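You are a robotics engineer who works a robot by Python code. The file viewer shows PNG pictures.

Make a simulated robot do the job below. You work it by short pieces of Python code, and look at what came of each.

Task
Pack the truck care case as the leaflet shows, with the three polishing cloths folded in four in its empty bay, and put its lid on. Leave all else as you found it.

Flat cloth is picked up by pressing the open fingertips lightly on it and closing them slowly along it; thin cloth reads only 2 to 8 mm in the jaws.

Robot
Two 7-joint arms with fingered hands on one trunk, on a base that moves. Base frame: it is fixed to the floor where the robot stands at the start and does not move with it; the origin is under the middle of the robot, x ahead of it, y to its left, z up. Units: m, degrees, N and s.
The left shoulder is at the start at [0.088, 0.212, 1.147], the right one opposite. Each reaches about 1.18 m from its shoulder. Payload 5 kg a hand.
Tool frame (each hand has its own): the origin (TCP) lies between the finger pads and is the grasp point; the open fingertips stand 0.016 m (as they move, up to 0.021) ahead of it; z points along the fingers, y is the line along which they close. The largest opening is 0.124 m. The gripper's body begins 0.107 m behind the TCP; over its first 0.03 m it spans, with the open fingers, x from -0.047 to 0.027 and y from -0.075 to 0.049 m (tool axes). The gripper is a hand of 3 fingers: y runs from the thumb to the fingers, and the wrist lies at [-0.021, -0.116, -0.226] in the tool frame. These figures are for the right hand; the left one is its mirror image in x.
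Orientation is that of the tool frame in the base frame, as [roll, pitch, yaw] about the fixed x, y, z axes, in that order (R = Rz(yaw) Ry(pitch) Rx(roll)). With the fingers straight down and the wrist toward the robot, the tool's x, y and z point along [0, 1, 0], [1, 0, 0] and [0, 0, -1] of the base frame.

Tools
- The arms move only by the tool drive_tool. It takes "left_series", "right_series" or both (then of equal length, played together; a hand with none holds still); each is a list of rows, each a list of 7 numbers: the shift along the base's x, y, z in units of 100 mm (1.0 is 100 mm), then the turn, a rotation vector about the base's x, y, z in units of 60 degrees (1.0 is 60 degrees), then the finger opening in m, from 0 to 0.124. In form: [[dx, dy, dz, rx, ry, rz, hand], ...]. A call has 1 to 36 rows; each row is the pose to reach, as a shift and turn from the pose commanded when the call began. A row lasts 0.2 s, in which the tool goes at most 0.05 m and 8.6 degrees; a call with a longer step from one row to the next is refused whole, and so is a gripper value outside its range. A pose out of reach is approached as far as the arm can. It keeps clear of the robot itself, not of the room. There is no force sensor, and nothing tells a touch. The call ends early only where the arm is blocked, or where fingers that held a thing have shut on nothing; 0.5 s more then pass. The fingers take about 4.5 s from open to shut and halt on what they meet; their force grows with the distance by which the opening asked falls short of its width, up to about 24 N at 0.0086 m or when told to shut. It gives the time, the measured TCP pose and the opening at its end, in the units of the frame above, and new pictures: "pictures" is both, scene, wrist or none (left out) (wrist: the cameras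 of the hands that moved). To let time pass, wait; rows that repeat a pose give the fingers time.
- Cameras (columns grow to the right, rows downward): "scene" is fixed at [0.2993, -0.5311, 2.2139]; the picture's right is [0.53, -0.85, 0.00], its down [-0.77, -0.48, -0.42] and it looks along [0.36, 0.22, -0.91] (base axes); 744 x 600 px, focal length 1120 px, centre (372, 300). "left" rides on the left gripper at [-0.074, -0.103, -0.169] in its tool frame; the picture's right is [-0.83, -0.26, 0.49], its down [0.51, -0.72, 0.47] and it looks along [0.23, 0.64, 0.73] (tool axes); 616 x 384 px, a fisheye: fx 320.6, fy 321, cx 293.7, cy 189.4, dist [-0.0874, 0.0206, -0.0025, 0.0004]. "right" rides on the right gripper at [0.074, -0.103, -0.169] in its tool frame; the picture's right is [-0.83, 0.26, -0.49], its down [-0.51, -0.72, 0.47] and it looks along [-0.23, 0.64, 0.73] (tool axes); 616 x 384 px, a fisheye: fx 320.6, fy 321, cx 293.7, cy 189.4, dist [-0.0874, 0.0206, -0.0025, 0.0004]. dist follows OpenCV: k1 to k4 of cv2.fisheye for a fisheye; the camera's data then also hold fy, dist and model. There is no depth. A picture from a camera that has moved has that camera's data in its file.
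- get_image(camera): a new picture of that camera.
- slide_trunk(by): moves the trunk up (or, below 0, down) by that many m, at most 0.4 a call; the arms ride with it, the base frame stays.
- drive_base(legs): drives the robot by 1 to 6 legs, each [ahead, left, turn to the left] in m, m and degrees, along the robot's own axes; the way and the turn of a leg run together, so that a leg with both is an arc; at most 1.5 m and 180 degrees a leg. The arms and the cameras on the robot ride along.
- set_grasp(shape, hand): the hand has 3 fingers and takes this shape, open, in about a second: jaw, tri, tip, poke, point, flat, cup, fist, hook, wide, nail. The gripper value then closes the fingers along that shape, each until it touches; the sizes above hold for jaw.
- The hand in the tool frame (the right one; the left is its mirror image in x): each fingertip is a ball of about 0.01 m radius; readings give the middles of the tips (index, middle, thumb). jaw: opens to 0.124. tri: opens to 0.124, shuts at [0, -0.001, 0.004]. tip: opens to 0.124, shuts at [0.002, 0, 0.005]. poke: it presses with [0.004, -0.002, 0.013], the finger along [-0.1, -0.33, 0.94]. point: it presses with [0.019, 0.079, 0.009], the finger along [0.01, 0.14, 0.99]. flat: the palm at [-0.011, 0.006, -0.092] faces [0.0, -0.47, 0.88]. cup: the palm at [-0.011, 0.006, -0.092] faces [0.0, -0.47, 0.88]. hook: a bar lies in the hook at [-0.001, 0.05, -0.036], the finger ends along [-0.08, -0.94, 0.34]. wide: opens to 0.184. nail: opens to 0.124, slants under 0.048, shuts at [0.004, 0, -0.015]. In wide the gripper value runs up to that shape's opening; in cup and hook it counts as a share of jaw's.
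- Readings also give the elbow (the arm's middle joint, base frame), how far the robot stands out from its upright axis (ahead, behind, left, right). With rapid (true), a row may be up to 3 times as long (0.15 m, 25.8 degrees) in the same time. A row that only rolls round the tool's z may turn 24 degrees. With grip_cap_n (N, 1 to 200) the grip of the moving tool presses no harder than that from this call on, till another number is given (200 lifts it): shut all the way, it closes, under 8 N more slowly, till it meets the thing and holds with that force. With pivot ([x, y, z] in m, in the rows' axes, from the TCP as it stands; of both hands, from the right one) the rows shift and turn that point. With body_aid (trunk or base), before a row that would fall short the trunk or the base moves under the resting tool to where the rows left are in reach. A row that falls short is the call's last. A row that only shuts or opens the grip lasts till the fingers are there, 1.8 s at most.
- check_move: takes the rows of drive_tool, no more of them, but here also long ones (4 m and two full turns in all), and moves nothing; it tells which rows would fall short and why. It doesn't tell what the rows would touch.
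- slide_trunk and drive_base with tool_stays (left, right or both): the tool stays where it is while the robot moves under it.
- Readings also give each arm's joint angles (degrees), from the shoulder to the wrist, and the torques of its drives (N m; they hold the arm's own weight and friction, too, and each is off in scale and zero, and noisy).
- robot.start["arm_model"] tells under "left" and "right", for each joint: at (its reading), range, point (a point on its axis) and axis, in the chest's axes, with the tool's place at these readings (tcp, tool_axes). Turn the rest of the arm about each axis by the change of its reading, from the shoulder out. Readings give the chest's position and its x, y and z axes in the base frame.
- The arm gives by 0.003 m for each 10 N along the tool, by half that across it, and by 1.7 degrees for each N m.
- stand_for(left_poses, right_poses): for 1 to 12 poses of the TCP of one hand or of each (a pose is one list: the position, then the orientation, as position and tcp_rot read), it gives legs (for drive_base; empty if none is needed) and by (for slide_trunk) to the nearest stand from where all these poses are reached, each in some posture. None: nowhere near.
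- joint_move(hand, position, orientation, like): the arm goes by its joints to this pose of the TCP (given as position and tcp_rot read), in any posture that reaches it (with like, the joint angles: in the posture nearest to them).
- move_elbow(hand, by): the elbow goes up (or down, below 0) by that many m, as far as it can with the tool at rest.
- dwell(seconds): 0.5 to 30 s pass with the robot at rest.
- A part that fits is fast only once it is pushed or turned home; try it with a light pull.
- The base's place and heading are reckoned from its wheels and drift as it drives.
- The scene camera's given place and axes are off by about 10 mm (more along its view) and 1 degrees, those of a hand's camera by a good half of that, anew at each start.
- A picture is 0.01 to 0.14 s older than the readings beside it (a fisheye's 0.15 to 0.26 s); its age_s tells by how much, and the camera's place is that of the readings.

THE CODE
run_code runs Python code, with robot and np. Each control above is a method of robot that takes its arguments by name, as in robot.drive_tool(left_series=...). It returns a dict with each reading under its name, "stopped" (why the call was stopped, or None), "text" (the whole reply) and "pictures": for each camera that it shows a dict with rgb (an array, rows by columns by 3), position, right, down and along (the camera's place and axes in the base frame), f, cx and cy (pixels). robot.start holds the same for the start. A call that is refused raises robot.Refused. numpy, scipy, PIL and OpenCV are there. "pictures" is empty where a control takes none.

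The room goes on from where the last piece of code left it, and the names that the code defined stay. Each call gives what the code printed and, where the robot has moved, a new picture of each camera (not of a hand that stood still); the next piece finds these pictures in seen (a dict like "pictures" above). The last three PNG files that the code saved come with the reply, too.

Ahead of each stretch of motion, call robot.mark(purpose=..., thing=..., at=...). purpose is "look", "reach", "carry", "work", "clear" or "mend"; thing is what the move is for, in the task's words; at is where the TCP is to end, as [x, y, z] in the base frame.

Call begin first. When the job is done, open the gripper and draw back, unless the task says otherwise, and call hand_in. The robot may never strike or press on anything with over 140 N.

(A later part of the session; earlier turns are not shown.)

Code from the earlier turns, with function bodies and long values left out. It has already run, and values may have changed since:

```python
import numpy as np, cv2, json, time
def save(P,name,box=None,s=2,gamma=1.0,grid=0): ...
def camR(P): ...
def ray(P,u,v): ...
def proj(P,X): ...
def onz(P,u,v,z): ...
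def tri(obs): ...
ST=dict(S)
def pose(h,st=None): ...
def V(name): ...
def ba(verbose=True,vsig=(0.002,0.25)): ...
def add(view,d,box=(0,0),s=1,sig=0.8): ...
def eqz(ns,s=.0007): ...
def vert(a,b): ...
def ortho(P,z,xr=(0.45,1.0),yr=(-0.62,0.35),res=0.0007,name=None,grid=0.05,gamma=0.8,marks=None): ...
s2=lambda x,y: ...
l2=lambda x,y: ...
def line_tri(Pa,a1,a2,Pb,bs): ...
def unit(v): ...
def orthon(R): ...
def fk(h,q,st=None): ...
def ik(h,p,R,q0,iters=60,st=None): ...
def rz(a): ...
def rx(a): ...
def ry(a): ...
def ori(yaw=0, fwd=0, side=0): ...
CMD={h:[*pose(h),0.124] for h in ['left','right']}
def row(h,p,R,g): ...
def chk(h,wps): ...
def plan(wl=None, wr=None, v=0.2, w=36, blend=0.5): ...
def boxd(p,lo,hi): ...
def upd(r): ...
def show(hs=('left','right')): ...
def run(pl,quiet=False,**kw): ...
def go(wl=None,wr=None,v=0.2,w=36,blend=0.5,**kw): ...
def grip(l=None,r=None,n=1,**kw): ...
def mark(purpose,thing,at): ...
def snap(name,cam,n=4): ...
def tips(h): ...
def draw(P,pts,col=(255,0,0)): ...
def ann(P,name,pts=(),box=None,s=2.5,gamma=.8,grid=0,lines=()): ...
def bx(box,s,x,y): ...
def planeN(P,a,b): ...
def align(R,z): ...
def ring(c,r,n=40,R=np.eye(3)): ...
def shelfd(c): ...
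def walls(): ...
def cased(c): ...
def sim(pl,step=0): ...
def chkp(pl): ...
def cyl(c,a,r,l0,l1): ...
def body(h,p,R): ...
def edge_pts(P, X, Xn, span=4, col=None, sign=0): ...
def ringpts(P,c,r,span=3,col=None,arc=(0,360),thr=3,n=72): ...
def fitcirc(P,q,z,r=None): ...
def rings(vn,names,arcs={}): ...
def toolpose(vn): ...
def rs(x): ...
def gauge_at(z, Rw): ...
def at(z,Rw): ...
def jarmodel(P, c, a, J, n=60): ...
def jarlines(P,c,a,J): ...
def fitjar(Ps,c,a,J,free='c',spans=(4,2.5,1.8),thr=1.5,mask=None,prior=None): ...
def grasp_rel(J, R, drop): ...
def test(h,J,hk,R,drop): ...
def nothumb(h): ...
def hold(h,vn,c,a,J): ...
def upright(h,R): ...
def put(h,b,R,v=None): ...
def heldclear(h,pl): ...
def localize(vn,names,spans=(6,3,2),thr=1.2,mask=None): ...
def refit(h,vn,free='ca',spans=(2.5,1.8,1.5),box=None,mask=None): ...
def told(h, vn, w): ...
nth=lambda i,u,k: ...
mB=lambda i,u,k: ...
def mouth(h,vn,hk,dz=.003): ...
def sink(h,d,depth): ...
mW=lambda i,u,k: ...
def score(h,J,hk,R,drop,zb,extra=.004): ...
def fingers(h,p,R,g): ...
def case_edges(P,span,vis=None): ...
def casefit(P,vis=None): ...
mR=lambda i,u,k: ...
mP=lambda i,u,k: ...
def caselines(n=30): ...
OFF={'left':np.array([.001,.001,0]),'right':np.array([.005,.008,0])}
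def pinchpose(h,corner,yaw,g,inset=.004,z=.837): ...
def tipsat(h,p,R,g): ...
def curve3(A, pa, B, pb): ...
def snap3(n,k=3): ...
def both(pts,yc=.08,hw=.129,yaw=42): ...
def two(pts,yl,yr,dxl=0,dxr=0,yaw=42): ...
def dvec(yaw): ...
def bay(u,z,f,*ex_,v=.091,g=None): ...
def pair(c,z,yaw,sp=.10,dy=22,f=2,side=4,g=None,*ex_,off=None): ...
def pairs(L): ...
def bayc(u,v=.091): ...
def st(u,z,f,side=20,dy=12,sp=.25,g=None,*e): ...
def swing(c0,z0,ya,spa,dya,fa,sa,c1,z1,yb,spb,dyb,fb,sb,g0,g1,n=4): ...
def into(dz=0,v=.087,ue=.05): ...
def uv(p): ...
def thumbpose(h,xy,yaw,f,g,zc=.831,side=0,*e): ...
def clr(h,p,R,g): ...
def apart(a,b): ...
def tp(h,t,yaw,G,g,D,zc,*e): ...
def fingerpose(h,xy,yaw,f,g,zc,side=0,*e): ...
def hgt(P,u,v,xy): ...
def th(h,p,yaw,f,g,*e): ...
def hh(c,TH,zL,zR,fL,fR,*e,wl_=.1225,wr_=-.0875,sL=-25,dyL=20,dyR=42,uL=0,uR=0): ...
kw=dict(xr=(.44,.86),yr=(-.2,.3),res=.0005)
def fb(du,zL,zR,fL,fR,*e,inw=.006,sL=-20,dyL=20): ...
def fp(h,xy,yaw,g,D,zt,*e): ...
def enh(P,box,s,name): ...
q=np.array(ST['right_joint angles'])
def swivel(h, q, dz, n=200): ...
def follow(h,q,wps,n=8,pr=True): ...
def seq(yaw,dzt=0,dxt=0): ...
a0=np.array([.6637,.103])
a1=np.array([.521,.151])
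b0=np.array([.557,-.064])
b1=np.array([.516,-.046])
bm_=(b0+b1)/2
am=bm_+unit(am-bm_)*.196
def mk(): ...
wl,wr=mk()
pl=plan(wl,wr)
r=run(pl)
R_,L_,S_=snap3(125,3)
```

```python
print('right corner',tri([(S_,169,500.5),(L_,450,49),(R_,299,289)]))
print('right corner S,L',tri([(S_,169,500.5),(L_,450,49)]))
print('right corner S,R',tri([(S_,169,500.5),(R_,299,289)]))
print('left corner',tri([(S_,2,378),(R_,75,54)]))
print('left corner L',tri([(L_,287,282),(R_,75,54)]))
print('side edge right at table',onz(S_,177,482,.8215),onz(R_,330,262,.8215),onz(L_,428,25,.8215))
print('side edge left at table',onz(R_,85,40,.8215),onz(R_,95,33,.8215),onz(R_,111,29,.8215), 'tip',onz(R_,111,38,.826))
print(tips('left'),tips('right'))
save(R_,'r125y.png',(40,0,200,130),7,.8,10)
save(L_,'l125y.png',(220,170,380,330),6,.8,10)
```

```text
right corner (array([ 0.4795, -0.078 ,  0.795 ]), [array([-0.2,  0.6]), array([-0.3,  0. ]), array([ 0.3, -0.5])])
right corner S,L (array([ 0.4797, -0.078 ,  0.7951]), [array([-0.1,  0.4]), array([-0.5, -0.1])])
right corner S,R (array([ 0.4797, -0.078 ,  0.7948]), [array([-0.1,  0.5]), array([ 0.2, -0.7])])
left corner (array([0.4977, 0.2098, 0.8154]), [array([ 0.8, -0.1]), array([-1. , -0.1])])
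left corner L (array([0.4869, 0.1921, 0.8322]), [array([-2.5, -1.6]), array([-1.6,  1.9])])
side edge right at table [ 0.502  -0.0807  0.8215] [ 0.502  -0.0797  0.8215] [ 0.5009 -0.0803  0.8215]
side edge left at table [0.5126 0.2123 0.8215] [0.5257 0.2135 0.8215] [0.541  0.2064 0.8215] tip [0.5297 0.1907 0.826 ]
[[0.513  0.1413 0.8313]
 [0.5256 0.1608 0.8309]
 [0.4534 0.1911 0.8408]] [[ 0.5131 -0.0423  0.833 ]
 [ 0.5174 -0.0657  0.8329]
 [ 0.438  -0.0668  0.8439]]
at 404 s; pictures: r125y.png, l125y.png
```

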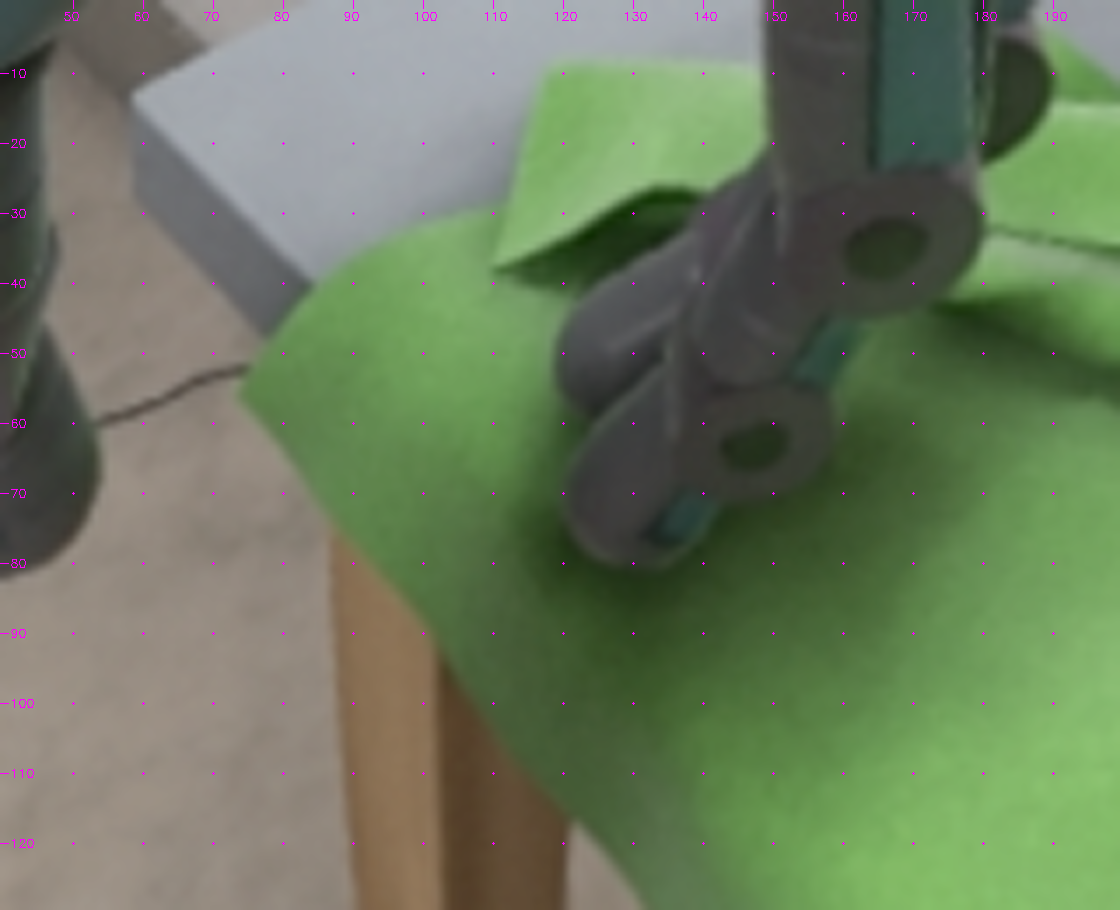

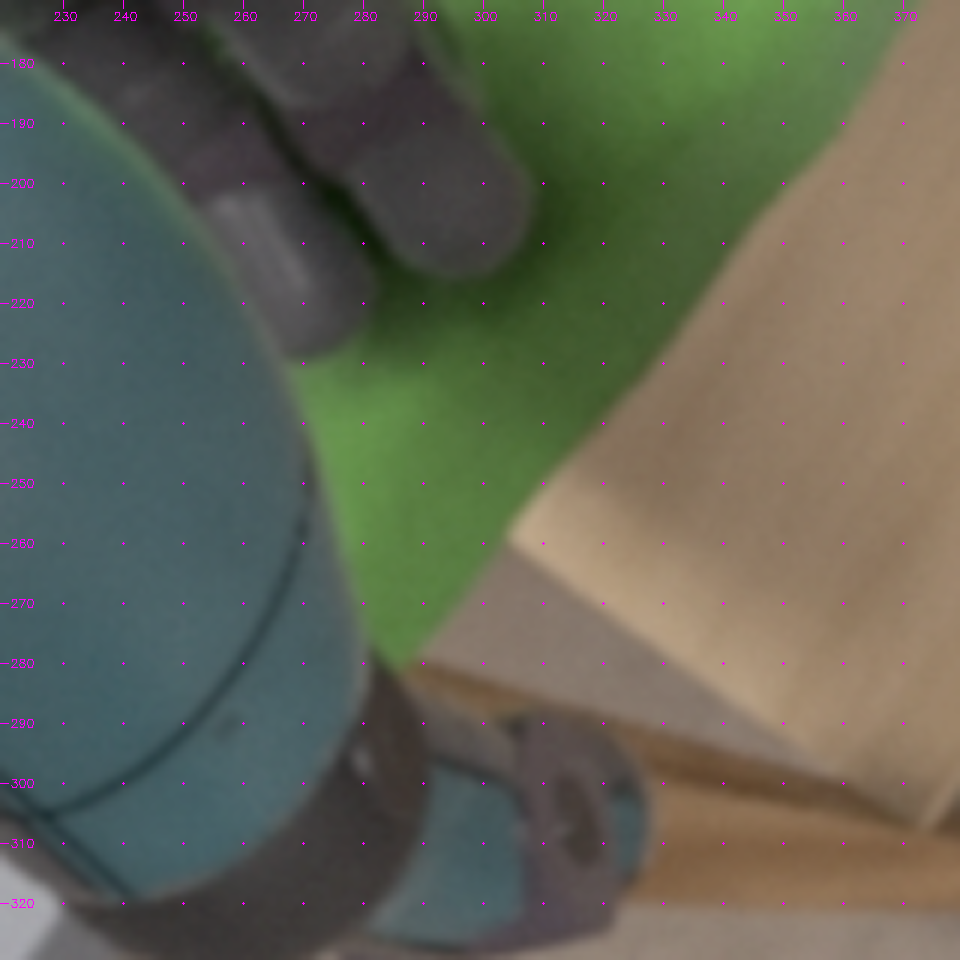

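```python
print(proj(L_,np.array([0.4977,0.2098,0.8154])))
# near edge: plane from L image line, rays from R image
n=np.cross(ray(L_,287,281)[1] if isinstance(ray(L_,287,281),tuple) else ray(L_,287,281), ray(L_,330,227)[1] if isinstance(ray(L_,287,281),tuple) else ray(L_,330,227))
print(type(ray(L_,287,281)),ray(L_,287,281))
def dr(P,u,v):
    r=ray(P,u,v); return np.array(r[1] if isinstance(r,tuple) else r)
def edge3(Pa,a1,a2,Pb,bs):
    n=np.cross(dr(Pa,*a1),dr(Pa,*a2)); ca=np.array(Pa['position']); cb=np.array(Pb['position'])
    return np.array([cb+dr(Pb,*b)*((ca-cb)@n/(dr(Pb,*b)@n)) for b in bs])
print(edge3(L_,(287,281),(330,227),S_,[(2,378),(16,388),(32,399),(50,412)]))
print(edge3(L_,(287,281),(330,227),R_,[(74.5,55.5),(86,74),(101,90),(121,117)]))
print(edge3(S_,(2,378),(50,412),R_,[(74.5,55.5),(86,74),(101,90),(121,117)]))
print(onz(R_,59,13,.8205),onz(R_,84,40,.8205))
```

```text
[273.0891 294.4894]
<class 'tuple'> (array([0.3782, 0.1555, 1.0284]), array([ 0.472 ,  0.1582, -0.8673]))
[[0.4974 0.212  0.8129]
 [0.4964 0.1879 0.8096]
 [0.496  0.1614 0.8049]
 [0.4946 0.1305 0.8011]]
[[0.5044 0.2206 0.8013]
 [0.4895 0.1744 0.8201]
 [0.4987 0.1629 0.8   ]
 [0.4865 0.1191 0.814 ]]
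[[0.4969 0.2073 0.8155]
 [0.4969 0.186  0.8055]
 [0.4954 0.1584 0.8066]
 [0.495  0.128  0.7964]]
[0.5161 0.2786 0.8205] [0.5125 0.2141 0.8205]
at 404 s; pictures: none, as the robot has not moved
```

```python
pR=(CMD['right'][0].copy(),CMD['right'][1].copy(),.06)
c0=np.array([.537,.150]); c1=np.array([.5215,.151])
wl=[fingerpose('left',(.524,.151),-32,-7,.06,.841,0,.06),fingerpose('left',c0,-32,-7,.06,.839,0,.06),fingerpose('left',c0,-32,-7,.06,.8275,0,.035),
    fingerpose('left',c0,-32,-7,.06,.8275,0,.035,.2),fingerpose('left',c1,-28,-7,.06,.8275,0,.04)]
pl=plan(wl,None,blend=.15); sim(pl,0)
mark('mend','green polishing cloth',wl[-1][0])
r=run(pl)
R_,L_,S_=snap3(126,3)
save(S_,'s126.png',(0,300,260,560),4,.8,20)
save(R_,'r126y.png',(40,0,200,130),7,.8,10)
```

```text
left 8 rows; clear shelf 0.274 case 0.325 fingers-case 0.312 table 0.069; ik err 0.0001; max dq 3 [108.  55. -83. 125.  59. -69.  46.]
 hands apart: min 0.098 at row 7, end 0.098
t 406.6 chest [-0.0813, 0.0502, 1.1625]
left pos [0.4873 0.168  0.8405] dev mm [ 0.9 -0.1  3.2] deg [-0.2 -0.6  0.1] grip 0.0601 q [108.1, 54.8, -83.1, 125.2, 58.6, -68.5, 46.1] elbow [0.2339, 0.6319, 1.0781] tau [27.7, 6.26, 18.91, 1.91, -0.23, 0.51, -0.39]
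at 407 s; pictures: scene, left, s126.png, r126y.png
```

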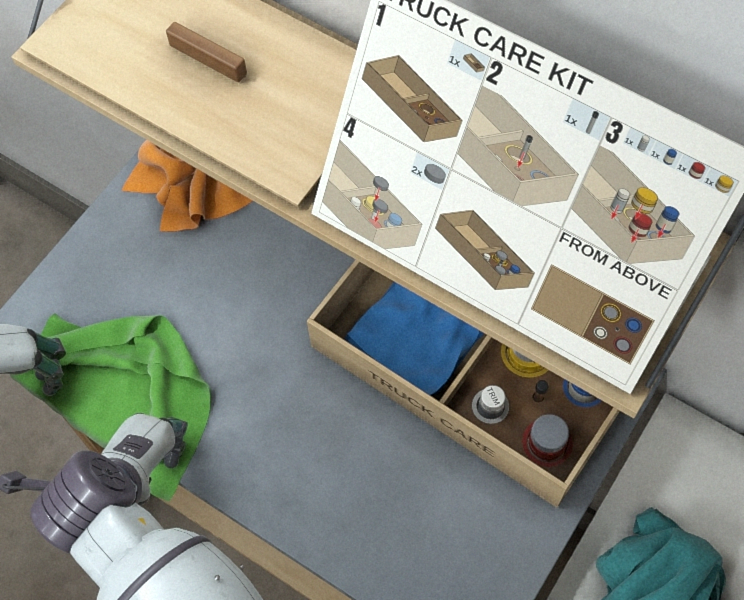

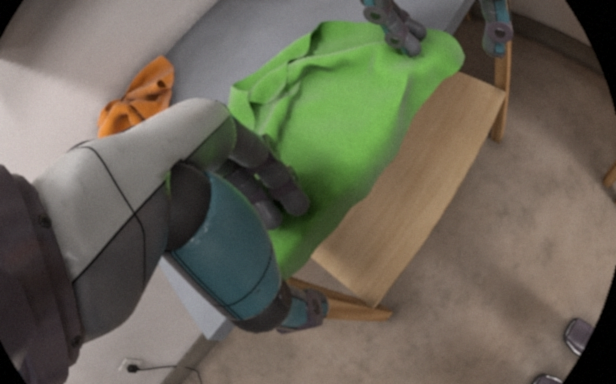

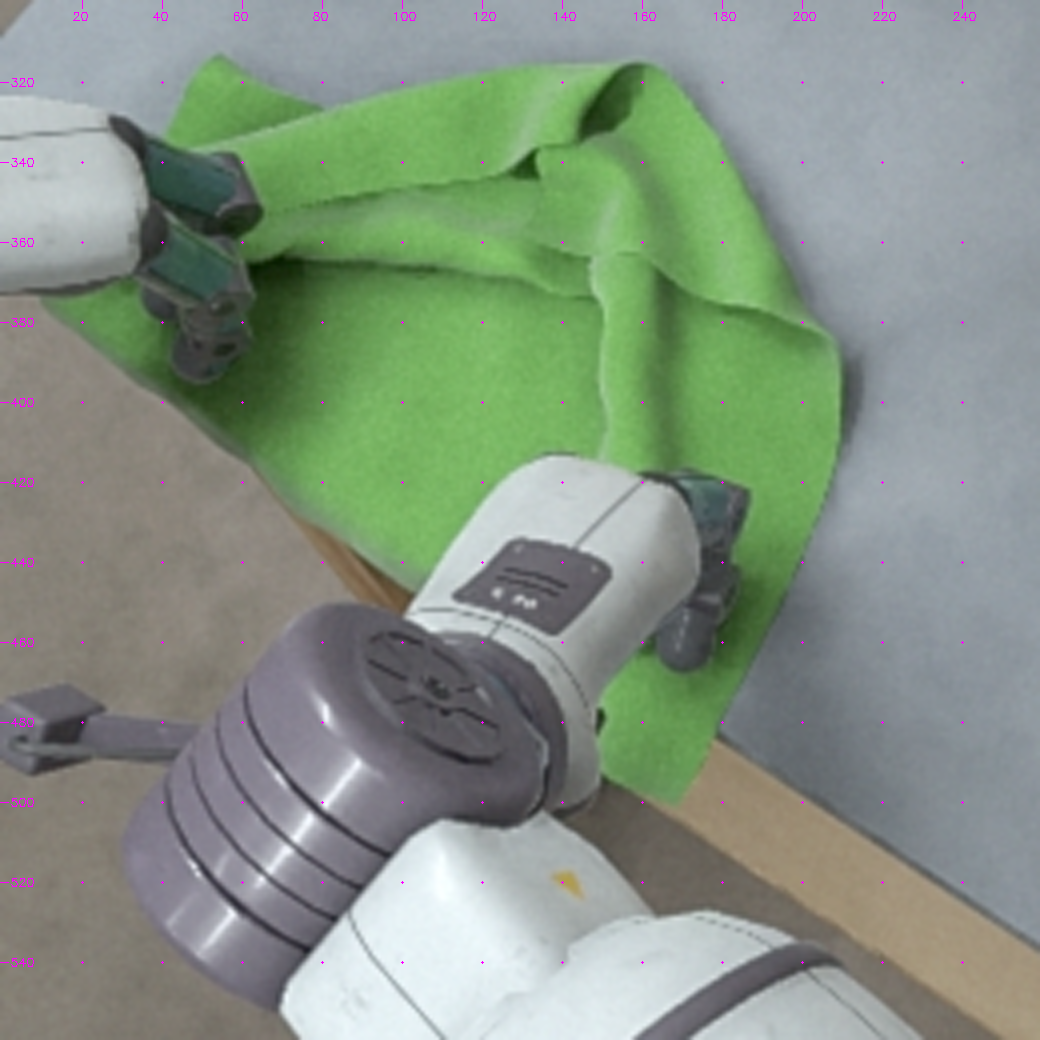

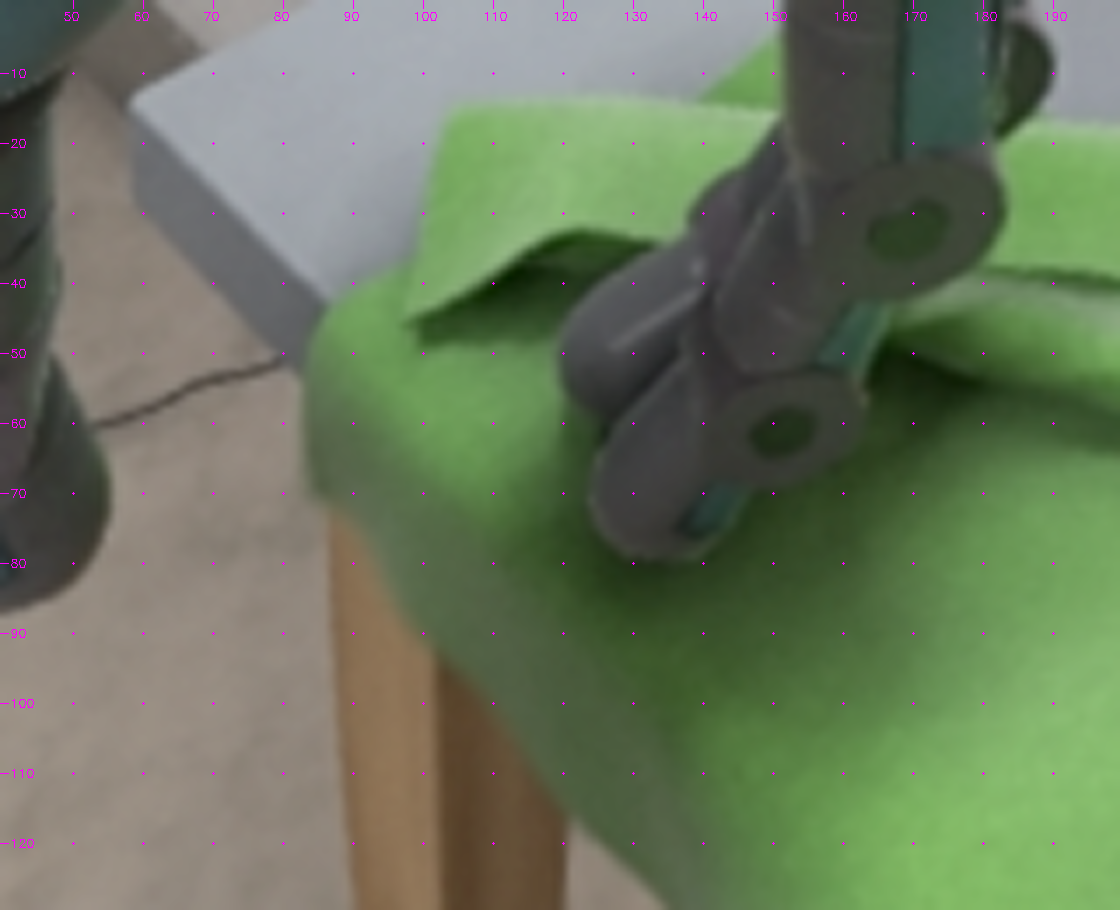

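```python
print('upper tip',onz(R_,97,46,.826),'side edge',onz(R_,87,43,.8215),onz(R_,97,37,.8215))
for y in (.205,.21,.215,.22):
    o,d=ray(R_,84,70); t=(y-o[1])/d[1]; print(y,o+d*t)
print(tri([(S_,9,375),(R_,84,70)]))
save(L_,'l126y.png',(220,170,380,330),6,.8,10)
def scoopL(y,yaw,e):
    return [th('left',(e-.004,y+.003,.760),yaw,66,.072,.06),th('left',(e-.007,y+.001,.776),yaw,66,.062,.05,.45),th('left',(e-.018,y,.795),yaw,66,.045,.05,.65),
            th('left',(e-.019,y,.814),yaw,66,.02,.05,.9),th('left',(e-.019,y,.8185),yaw,66,0,.05,.8)]
def scoopR(y,yaw,e):
    return [th('right',(e-.004,y,.760),yaw,66,.072,.06),th('right',(e-.007,y,.776),yaw,66,.062,.05,.45),th('right',(e-.018,y,.795),yaw,66,.045,.05,.65),
            th('right',(e-.019,y,.814),yaw,66,.02,.05,.9),th('right',(e-.019,y,.8185),yaw,66,0,.05,.8)]
eL=.511; eR=.5035
SL=scoopL(.194,-28,eL); SR=scoopR(-.061,10,eR)
wl=[fingerpose('left',(.520,.152),-28,5,.063,.837),fingerpose('left',(.513,.163),-28,35,.069,.843),fingerpose('left',(.513,.182),-28,66,.072,.846),SL[0]]
wr=[fingerpose('right',(.515,-.046),10,5,.063,.837),fingerpose('right',(.512,-.052),10,35,.069,.843),fingerpose('right',(.510,-.057),10,66,.072,.846),SR[0]]
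for h,W in (('left',wl+SL[1:]),('right',wr+SR[1:])):
    for w in W: print(h,np.round(w[0],3),np.round(tipsat(h,w[0],w[1],w[2]),3).tolist())
pl=plan(wl,wr); sim(pl,3)
```

```text
upper tip [0.514  0.1915 0.826 ] side edge [0.5122 0.207  0.8215] [0.5243 0.2068 0.8215]
0.205 [0.5072 0.205  0.7896]
0.21 [0.5103 0.21   0.7835]
0.215 [0.5135 0.215  0.7774]
0.22 [0.5167 0.22   0.7713]
(array([0.5144, 0.2241, 0.7718]), [array([ 3.4, -0. ]), array([-3.5, -1. ])])
left [0.483 0.17  0.838] [[0.514, 0.14, 0.826], [0.526, 0.161, 0.826], [0.447, 0.189, 0.819]]
left [0.478 0.18  0.822] [[0.512, 0.148, 0.834], [0.523, 0.17, 0.834], [0.453, 0.193, 0.783]]
left [0.492 0.192 0.806] [[0.515, 0.165, 0.842], [0.527, 0.187, 0.842], [0.488, 0.194, 0.757]]
left [0.519 0.189 0.804] [[0.543, 0.162, 0.839], [0.554, 0.184, 0.839], [0.516, 0.191, 0.755]]
left [0.515 0.188 0.816] [[0.536, 0.162, 0.846], [0.548, 0.184, 0.846], [0.513, 0.189, 0.771]]
left [0.501 0.188 0.827] [[0.519, 0.165, 0.849], [0.531, 0.186, 0.849], [0.502, 0.188, 0.79]]
left [0.495 0.191 0.834] [[0.509, 0.169, 0.846], [0.521, 0.191, 0.846], [0.501, 0.188, 0.809]]
left [0.492 0.193 0.83 ] [[0.502, 0.173, 0.832], [0.514, 0.195, 0.832], [0.501, 0.188, 0.814]]
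right [ 0.474 -0.06   0.838] [[0.514, -0.041, 0.826], [0.518, -0.065, 0.826], [0.434, -0.068, 0.819]]
right [ 0.473 -0.066  0.822] [[0.516, -0.046, 0.834], [0.52, -0.07, 0.834], [0.446, -0.071, 0.783]]
right [ 0.487 -0.068  0.806] [[0.518, -0.05, 0.842], [0.522, -0.075, 0.842], [0.483, -0.069, 0.757]]
right [ 0.514 -0.066  0.804] [[0.545, -0.048, 0.839], [0.549, -0.072, 0.839], [0.51, -0.066, 0.755]]
right [ 0.509 -0.066  0.816] [[0.538, -0.049, 0.846], [0.542, -0.073, 0.846], [0.507, -0.066, 0.771]]
right [ 0.495 -0.067  0.827] [[0.52, -0.05, 0.849], [0.524, -0.074, 0.849], [0.496, -0.066, 0.79]]
right [ 0.489 -0.067  0.834] [[0.509, -0.051, 0.846], [0.513, -0.076, 0.846], [0.495, -0.066, 0.809]]
right [ 0.485 -0.068  0.83 ] [[0.501, -0.053, 0.832], [0.505, -0.077, 0.832], [0.495, -0.066, 0.814]]
left 0 [0.486 0.168 0.837] [108.  55. -83. 126.  57. -68.  46.] elbow [0.23 0.63 1.08] wrist [0.413 0.231 1.073] shelf 0.303 case 0.338 fing 0.323
left 3 [0.481 0.173 0.834] [ 99.  63. -82. 134.  34. -54.  56.] elbow [0.17 0.67 1.06] wrist [0.348 0.268 1.028] shelf 0.338 case 0.369 fing 0.337
left 6 [0.479 0.18  0.822] [ 80.  68. -76. 136.  -9. -40.  79.] elbow [0.1  0.69 1.02] wrist [0.292 0.304 0.943] shelf 0.364 case 0.406 fing 0.354
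left 9 [0.487 0.188 0.811] [ 57.  66. -64. 129. -63. -36. 115.] elbow [0.04 0.69 0.96] wrist [0.275 0.325 0.842] shelf 0.377 case 0.433 fing 0.365
left 12 [0.51  0.19  0.805] [ 54.  62. -61. 121. -85. -39. 132.] elbow [0.04 0.67 0.92] wrist [0.296 0.327 0.791] shelf 0.371 case 0.429 fing 0.358
left 14 [0.519 0.189 0.804] [ 55.  61. -61. 120. -85. -39. 132.] elbow [0.05 0.66 0.92] wrist [0.306 0.326 0.79 ] shelf 0.366 case 0.422 fing 0.352
left 15 rows; clear shelf 0.303 case 0.338 fingers-case 0.323 table 0.024; ik err 0.0001; max dq 18 [ 55.  61. -61. 120. -85. -39. 132.]
right 0 [ 0.477 -0.06   0.84 ] [105.  52. -81. 129.  50. -80.  67.] elbow [ 0.24 -0.52  1.06] wrist [ 0.389 -0.097  1.076] shelf 0.316 case 0.219 fing 0.206
right 3 [ 0.474 -0.062  0.834] [ 99.  56. -83. 137.  23. -75.  76.] elbow [ 0.21 -0.54  1.03] wrist [ 0.317 -0.111  1.028] shelf 0.339 case 0.246 fing 0.216
right 6 [ 0.474 -0.066  0.822] [ 87.  59. -87. 140. -14. -71.  87.] elbow [ 0.16 -0.55  0.99] wrist [ 0.259 -0.126  0.943] shelf 0.364 case 0.274 fing 0.225
right 9 [ 0.483 -0.068  0.811] [ 77.  58. -89. 133. -52. -70. 102.] elbow [ 0.13 -0.55  0.95] wrist [ 0.239 -0.132  0.842] shelf 0.377 case 0.292 fing 0.226
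right 12 [ 0.505 -0.067  0.805] [ 74.  55. -89. 126. -66. -71. 110.] elbow [ 0.13 -0.53  0.93] wrist [ 0.259 -0.132  0.791] shelf 0.372 case 0.280 fing 0.211
right 14 [ 0.514 -0.066  0.804] [ 75.  55. -89. 125. -65. -70. 111.] elbow [ 0.14 -0.53  0.92] wrist [ 0.269 -0.131  0.79 ] shelf 0.367 case 0.271 fing 0.202
right 15 rows; clear shelf 0.316 case 0.219 fingers-case 0.202 table 0.035; ik err 0.0001; max dq 13 [ 75.  55. -89. 125. -65. -70. 111.]
 hands apart: min 0.102 at row 0, end 0.198
at 407 s; pictures: l126y.png
```

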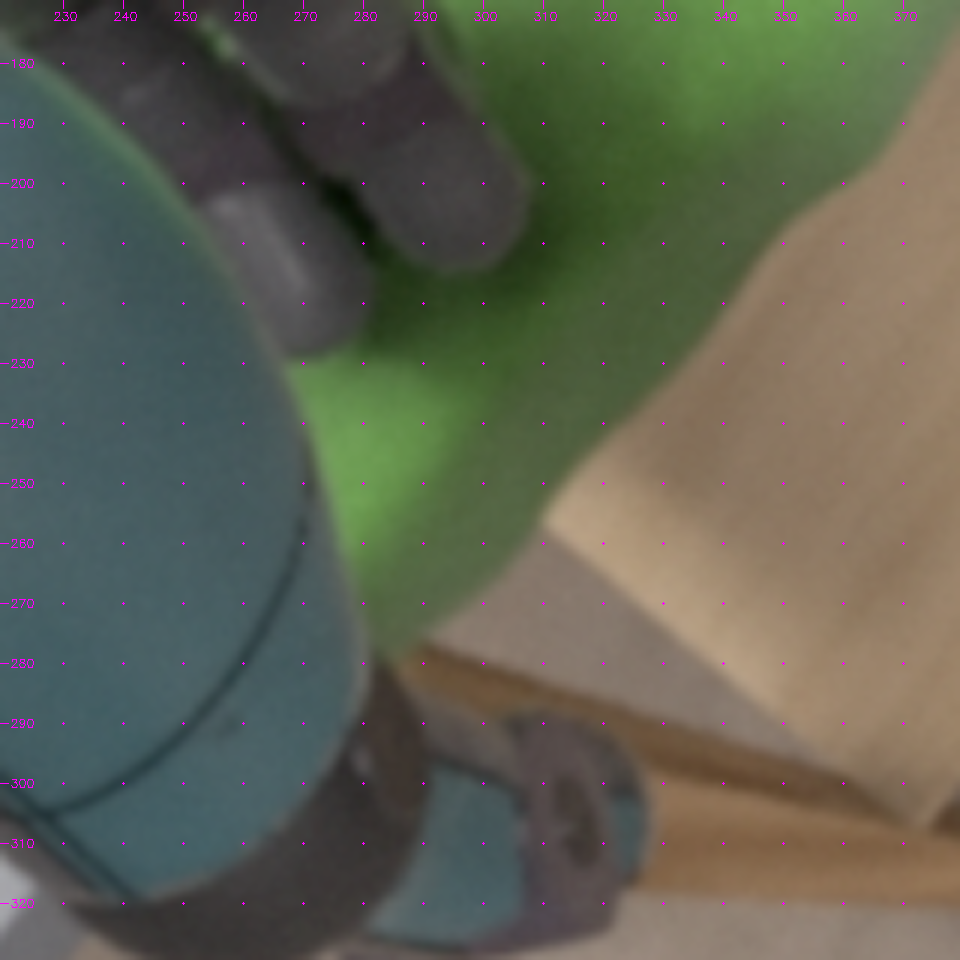

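```python
def epi(Pa,pa,Pb,poly):
    # intersect rays of Pa pts with polyline in Pb
    out=[]
    poly=np.array(poly,float)
    dense=np.concatenate([np.linspace(poly[i],poly[i+1],40) for i in range(len(poly)-1)])
    for p in pa:
        best=None
        for b in dense:
            X,res=tri([(Pa,*p),(Pb,*b)]); e=sum(np.linalg.norm(r) for r in res)
            if best is None or e<best[0]: best=(e,X,b)
        out.append(best); print(p,np.round(best[1],4),np.round(best[2],1),round(best[0],2))
    return out
_=epi(R_,[(84,70),(90,76),(100,90),(110,101),(121,117)],L_,[(275,286),(287,278),(300,268),(310,256),(330,235),(350,208),(366,196)])
print('scene silhouette at z .812',[np.round(onz(S_,*p,.812),4) for p in [(9,375),(22,386),(40,399),(60,414)]])
```

```text
(84, 70) [0.4962 0.1876 0.8107] [291.  274.9] 0.0
(90, 76) [0.5048 0.1898 0.794 ] [292.  274.2] 0.0
(100, 90) [0.5016 0.1676 0.7939] [310.5 255.5] 0.0
(110, 101) [0.5088 0.16   0.7775] [317.7 247.9] 0.0
(121, 117) [0.4857 0.1176 0.8165] [352.5 206.2] 0.0
scene silhouette at z .812 [array([0.5059, 0.2071, 0.812 ]), array([0.5026, 0.1816, 0.812 ]), array([0.5006, 0.1487, 0.812 ]), array([0.4978, 0.112 , 0.812 ])]
at 407 s; pictures: none, as the robot has not moved
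```

```python
SL=[th('left',(.517,.184,.760),-28,66,.08,.06),th('left',(.516,.185,.777),-28,66,.069,.05,.45),th('left',(.502,.189,.789),-28,66,.055,.05,.55),
    th('left',(.493,.190,.801),-28,66,.04,.05,.55),th('left',(.492,.190,.815),-28,66,.02,.05,.75),th('left',(.492,.190,.8185),-28,66,0,.05,.8)]
SR=[th('right',(.500,-.061,.760),10,66,.08,.06),th('right',(.498,-.061,.776),10,66,.069,.05,.45),th('right',(.490,-.061,.789),10,66,.055,.05,.55),
    th('right',(.485,-.061,.801),10,66,.04,.05,.55),th('right',(.4845,-.061,.815),10,66,.02,.05,.75),th('right',(.4845,-.061,.8185),10,66,0,.05,.8)]
wl=[fingerpose('left',(.520,.152),-28,5,.064,.838),fingerpose('left',(.513,.160),-28,35,.074,.846),fingerpose('left',(.515,.176),-28,66,.08,.851),SL[0]]
wr=[fingerpose('right',(.515,-.046),10,5,.064,.838),fingerpose('right',(.512,-.052),10,35,.074,.846),fingerpose('right',(.510,-.057),10,66,.08,.851),SR[0]]
pl=plan(wl,wr); sim(pl,0)
mark('reach','green polishing cloth',SL[0][0])
r=run(pl)
R_,L_,S_=snap3(127,3)
save(L_,'l127.png',None,2); save(R_,'r127.png',None,2)
print(tips('left'),tips('right'))
```

```text
left 17 rows; clear shelf 0.302 case 0.337 fingers-case 0.323 table 0.020; ik err 0.0001; max dq 17 [ 56.  59. -62. 120. -82. -38. 130.]
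right 17 rows; clear shelf 0.316 case 0.219 fingers-case 0.198 table 0.035; ik err 0.0001; max dq 12 [ 75.  55. -89. 125. -65. -70. 110.]
 hands apart: min 0.101 at row 0, end 0.183
t 411.1 chest [-0.0808, 0.0506, 1.1634]
left pos [0.5304 0.1753 0.8081] dev mm [-0.5  0.2  0.3] deg [0.1 0.  0.2] grip 0.0806 q [56.0, 59.0, -61.6, 119.8, -82.3, -37.9, 129.4] elbow [0.061, 0.656, 0.9079] tau [18.15, 25.6, 18.33, 11.81, -0.92, -0.64, -0.15]
right pos [ 0.5163 -0.0653  0.8078] dev mm [-0.1  0.1  0. ] deg [ 0.  -0.1 -0. ] grip 0.0805 q [74.9, 54.8, -88.9, 124.6, -65.2, -70.1, 110.8] elbow [0.1389, -0.532, 0.927] tau [26.11, 13.31, 16.18, 8.4, -1.57, -0.74, -0.13]
[[0.546  0.1532 0.8503]
 [0.5591 0.1747 0.8512]
 [0.5158 0.1838 0.7598]] [[ 0.5388 -0.0487  0.8516]
 [ 0.543  -0.0736  0.8519]
 [ 0.4995 -0.0689  0.7596]]
at 411 s; pictures: scene, right, left, l127.png, r127.png
```

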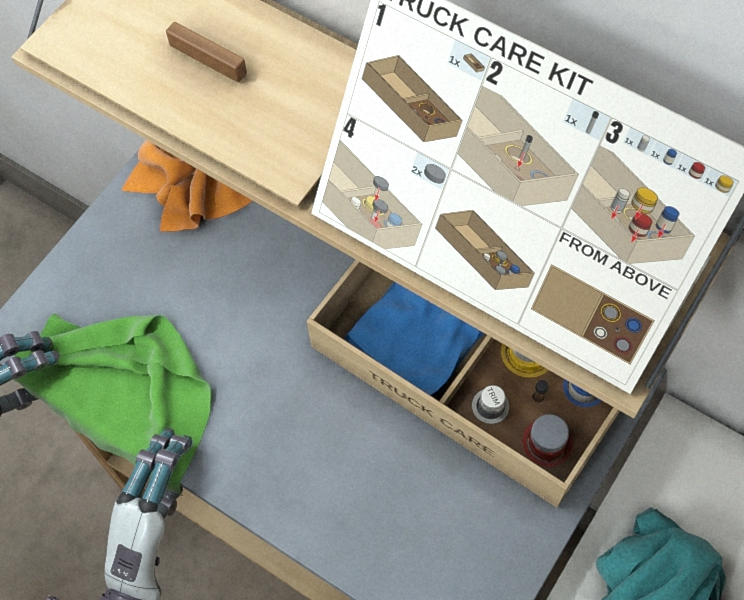

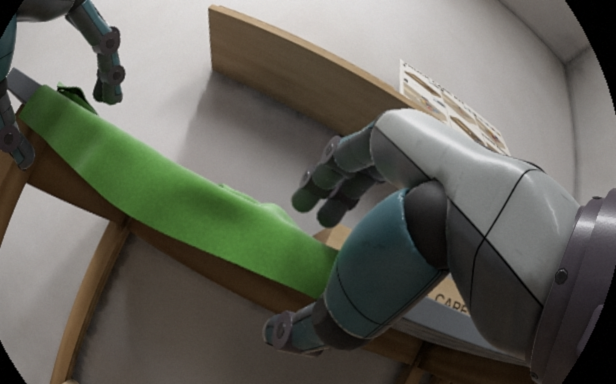

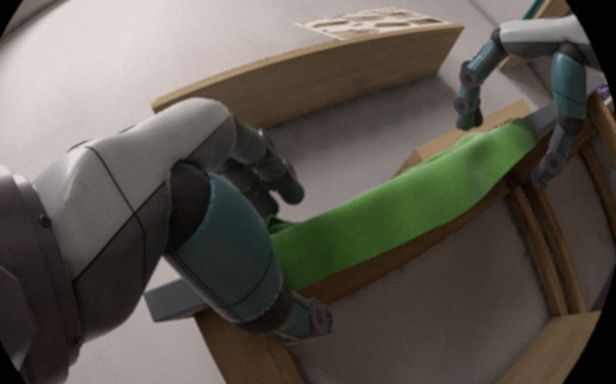

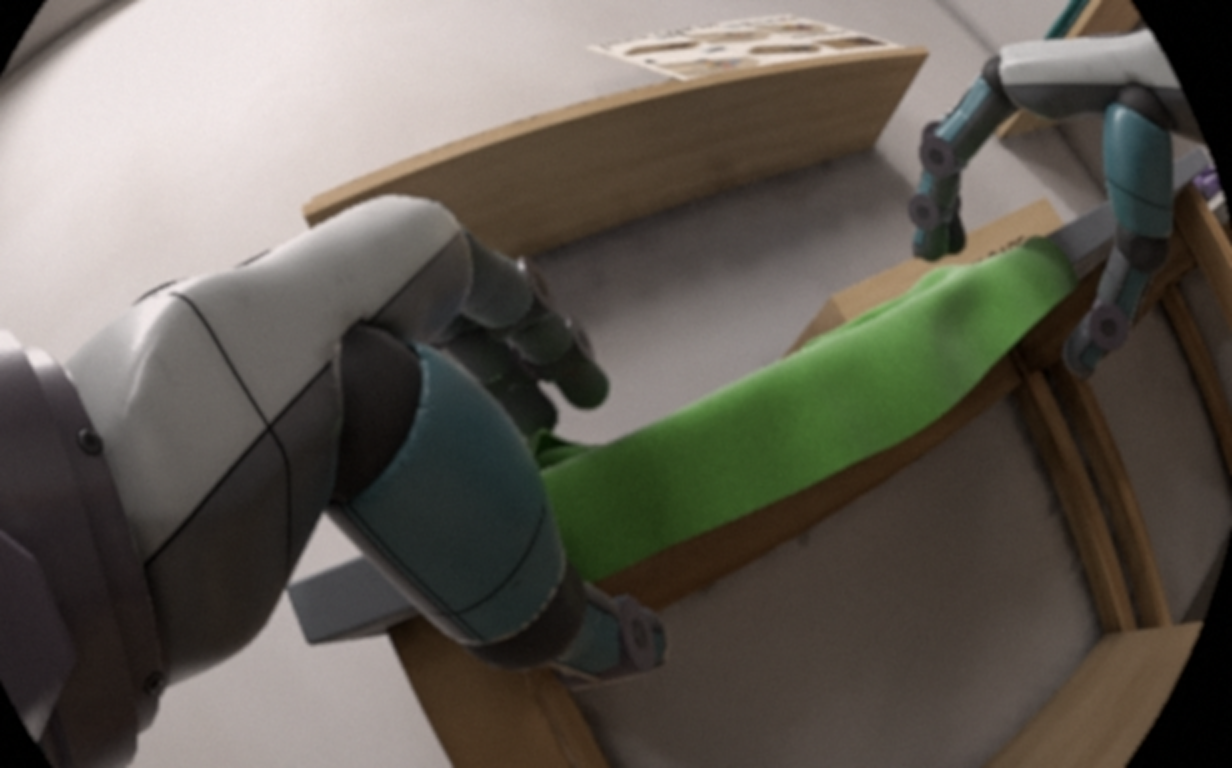

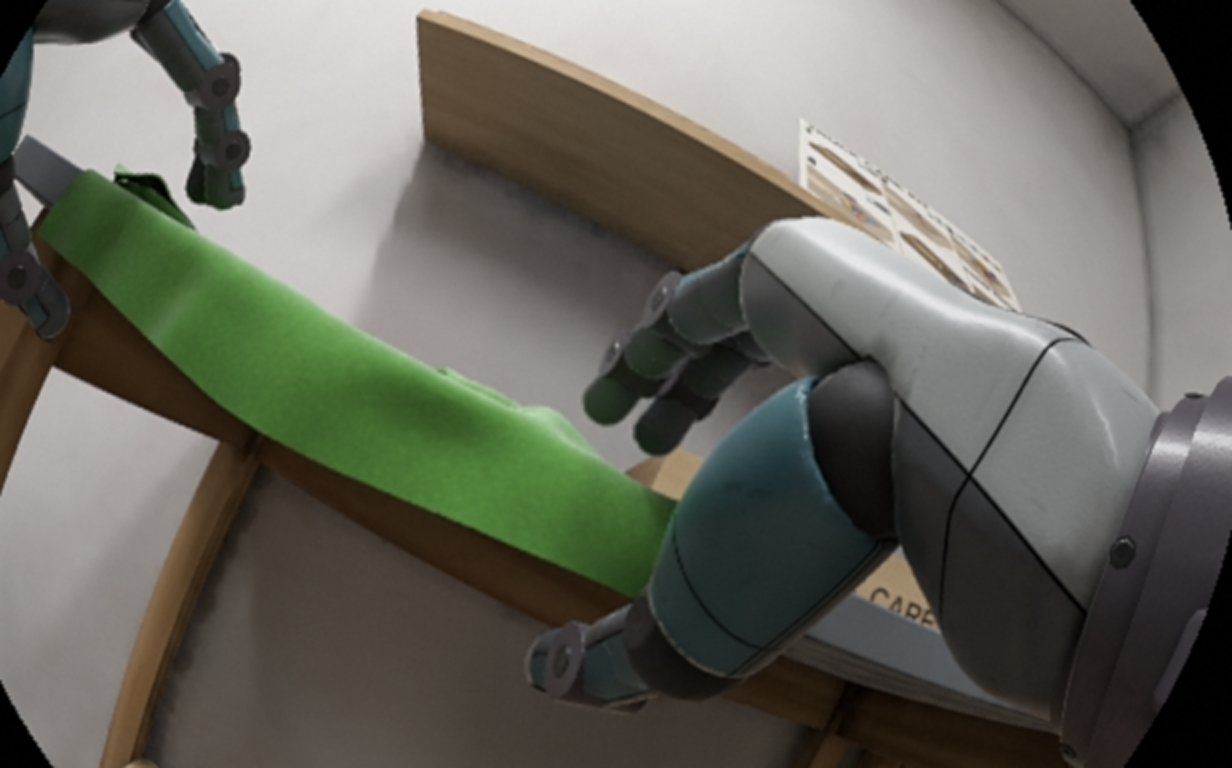

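```python
def onplane(P,u,v,p0,n):
    o,d=ray(P,u,v); return o+d*((p0-o)@n/(d@n))
pr,Rr=pose('right'); pr=pr+OFF['right']; pl_,Rl=pose('left'); pl_=pl_+OFF['left']
for px in [(1138,130),(1140,210),(1140,255),(1120,290),(1107,325),(1080,355)]:
    X=onplane(L_,px[0]/2,px[1]/2,pr,Rr[:,0]); print(px,np.round(X,3),np.round(Rr.T@(X-pr),3))
print('right corner',onplane(L_,1076/2,282/2,np.array([0,-.079,0]),np.array([0,1,0.])))
print('left corner',onplane(R_,38/2,230/2,np.array([0,.206,0]),np.array([0,1,0.])))
save(R_,'r127z.png',(0,60,130,190),7,.7,10)
save(L_,'l127z.png',(470,80,600,210),7,.7,10)
```

```text
(1138, 130) [ 0.408 -0.077  0.818] [-0.    -0.035 -0.105]
(1140, 210) [ 0.432 -0.073  0.792] [-0.    -0.049 -0.072]
(1140, 255) [ 0.445 -0.071  0.777] [ 0.    -0.058 -0.054]
(1120, 290) [ 0.465 -0.067  0.77 ] [-0.    -0.056 -0.033]
(1107, 325) [ 0.481 -0.064  0.76 ] [ 0.    -0.058 -0.014]
(1080, 355) [ 0.504 -0.06   0.756] [-0.    -0.053  0.009]
right corner [ 0.4941 -0.079   0.786 ]
left corner [0.506 0.206 0.787]
at 411 s; pictures: r127z.png, l127z.png
```

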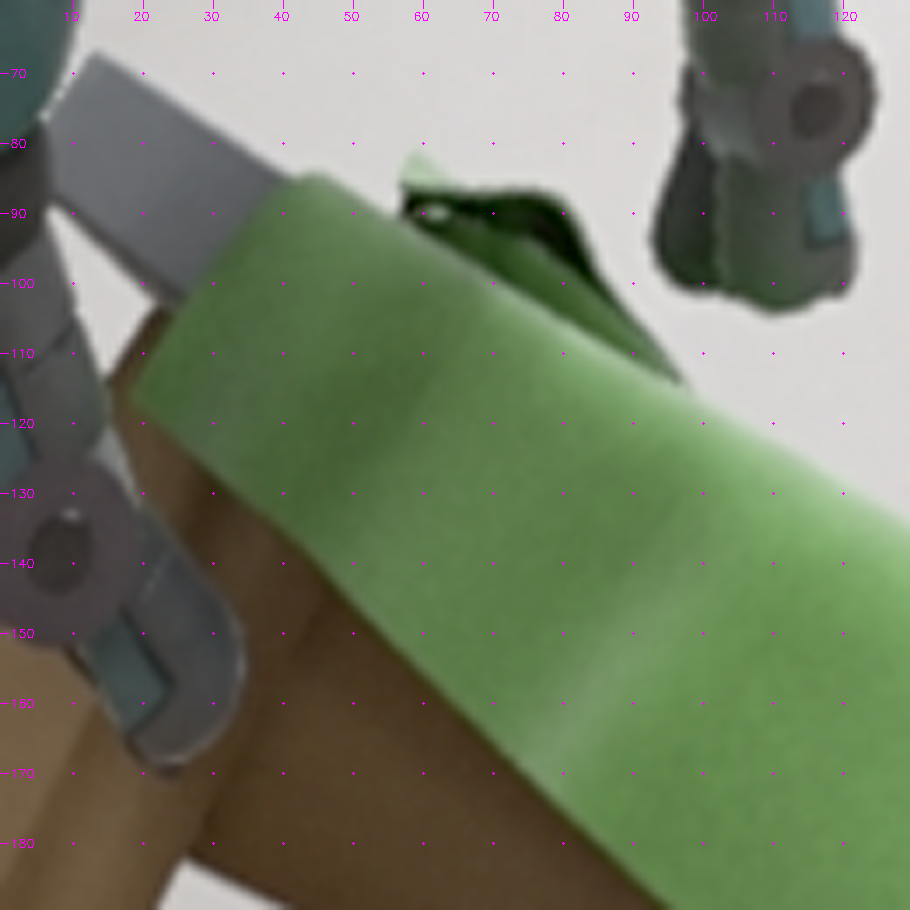

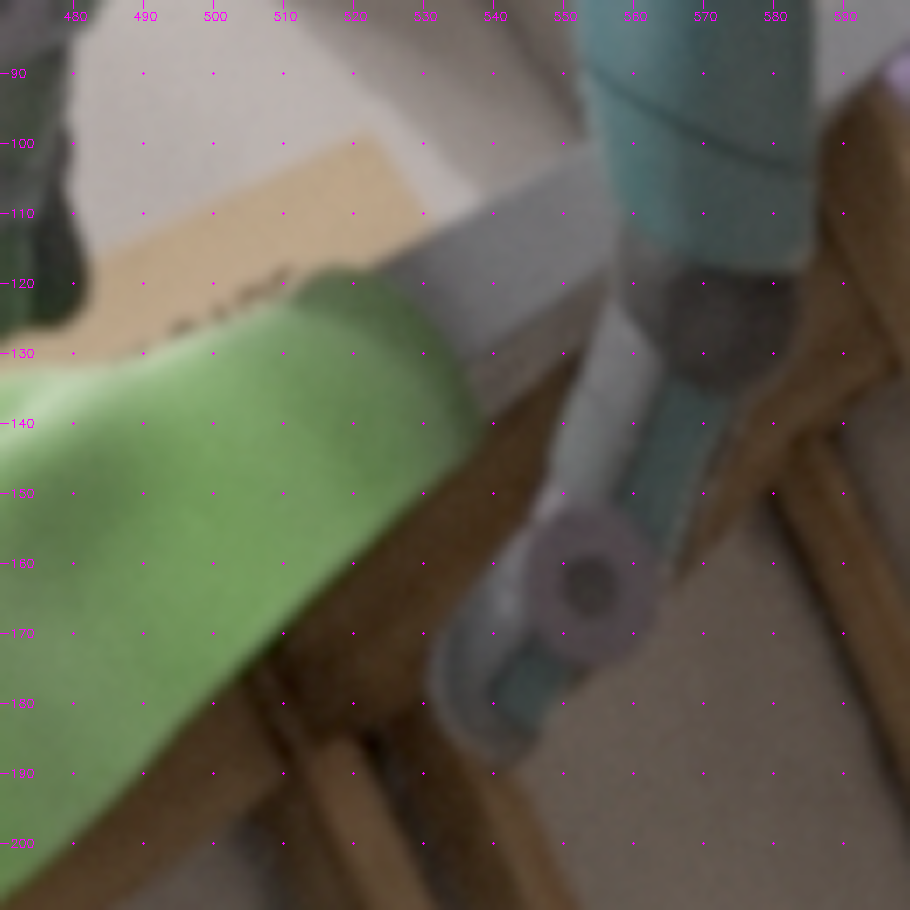

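```python
print('apron',onz(L_,548,133,.8005),onz(L_,539,140,.8005),'edge',onz(L_,540,132,.8005),onz(L_,555,123,.8005))
SL=[th('left',(.517,.184,.763),-28,66,.078,.05,.3),th('left',(.516,.185,.774),-28,66,.069,.05,.35),th('left',(.503,.189,.786),-28,66,.055,.05,.55),
    th('left',(.493,.190,.800),-28,66,.04,.05,.55),th('left',(.492,.190,.815),-28,66,.02,.05,.75),th('left',(.492,.190,.8185),-28,66,0,.05,.8)]
SR=[th('right',(.506,-.061,.763),10,66,.078,.05,.3),th('right',(.5065,-.061,.774),10,66,.069,.05,.35),th('right',(.495,-.061,.786),10,66,.055,.05,.55),
    th('right',(.485,-.061,.800),10,66,.04,.05,.55),th('right',(.484,-.061,.815),10,66,.02,.05,.75),th('right',(.484,-.061,.8185),10,66,0,.05,.8)]
SL.append(SL[-1][:3]+(.05,.6)); SR.append(SR[-1][:3]+(.05,.6))
pl=plan(SL,SR,blend=.3); sim(pl,0)
```

```text
apron [ 1.984  -2.8     0.8005] [ 1.869  -2.3465  0.8005] edge [ 0.6824 -0.4164  0.8005] [ 0.8245 -0.7989  0.8005]
left 21 rows; clear shelf 0.353 case 0.404 fingers-case 0.333 table 0.020; ik err 0.0000; max dq 1 [ 54.  64. -61. 126. -81. -40. 128.]
right 21 rows; clear shelf 0.356 case 0.264 fingers-case 0.195 table 0.033; ik err 0.0000; max dq 1 [ 74.  57. -89. 130. -65. -72. 108.]
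 hands apart: min 0.183 at row 0, end 0.203
at 411 s; pictures: none, as the robot has not moved
```

```python
mark('reach','green polishing cloth',SL[-1][0])
r=run(pl)
R_,L_,S_=snap3(128,3)
save(L_,'l128.png',None,2); save(R_,'r128.png',None,2)
print(ST['left_fingertips'],ST['right_fingertips'])
save(S_,'s128.png',(0,300,260,560),4,.8,20)
```

```text
t 415.4 chest [-0.0807, 0.0505, 1.1629]
left pos [0.4923 0.189  0.8302] dev mm [0.8 0.3 0.5] deg [0.1 0.  0.1] grip 0.0 q [54.1, 64.2, -61.7, 125.9, -80.9, -40.4, 128.1] elbow [0.0386, 0.6791, 0.9383] tau [20.23, 25.61, 17.52, 11.02, -1.17, -0.71, -0.16]
right pos [ 0.4851 -0.0683  0.8306] dev mm [ 0.7 -0.1  0.9] deg [ 0.1 -0.1  0.1] grip 0.0 q [74.3, 57.3, -89.2, 130.2, -65.1, -71.9, 108.0] elbow [0.126, -0.545, 0.9362] tau [24.38, 14.68, 14.94, 9.02, -1.55, -0.5, -0.13]
[[-0.0131, 0.0034, 0.0047], [0.0124, 0.0054, 0.0073], [0.0002, -0.0121, 0.0051]] [[0.0132, 0.0035, 0.0057], [-0.0121, 0.0063, 0.0058], [0.0008, -0.0099, 0.0052]]
at 416 s; pictures: scene, right, left, l128.png, r128.png, s128.png
```

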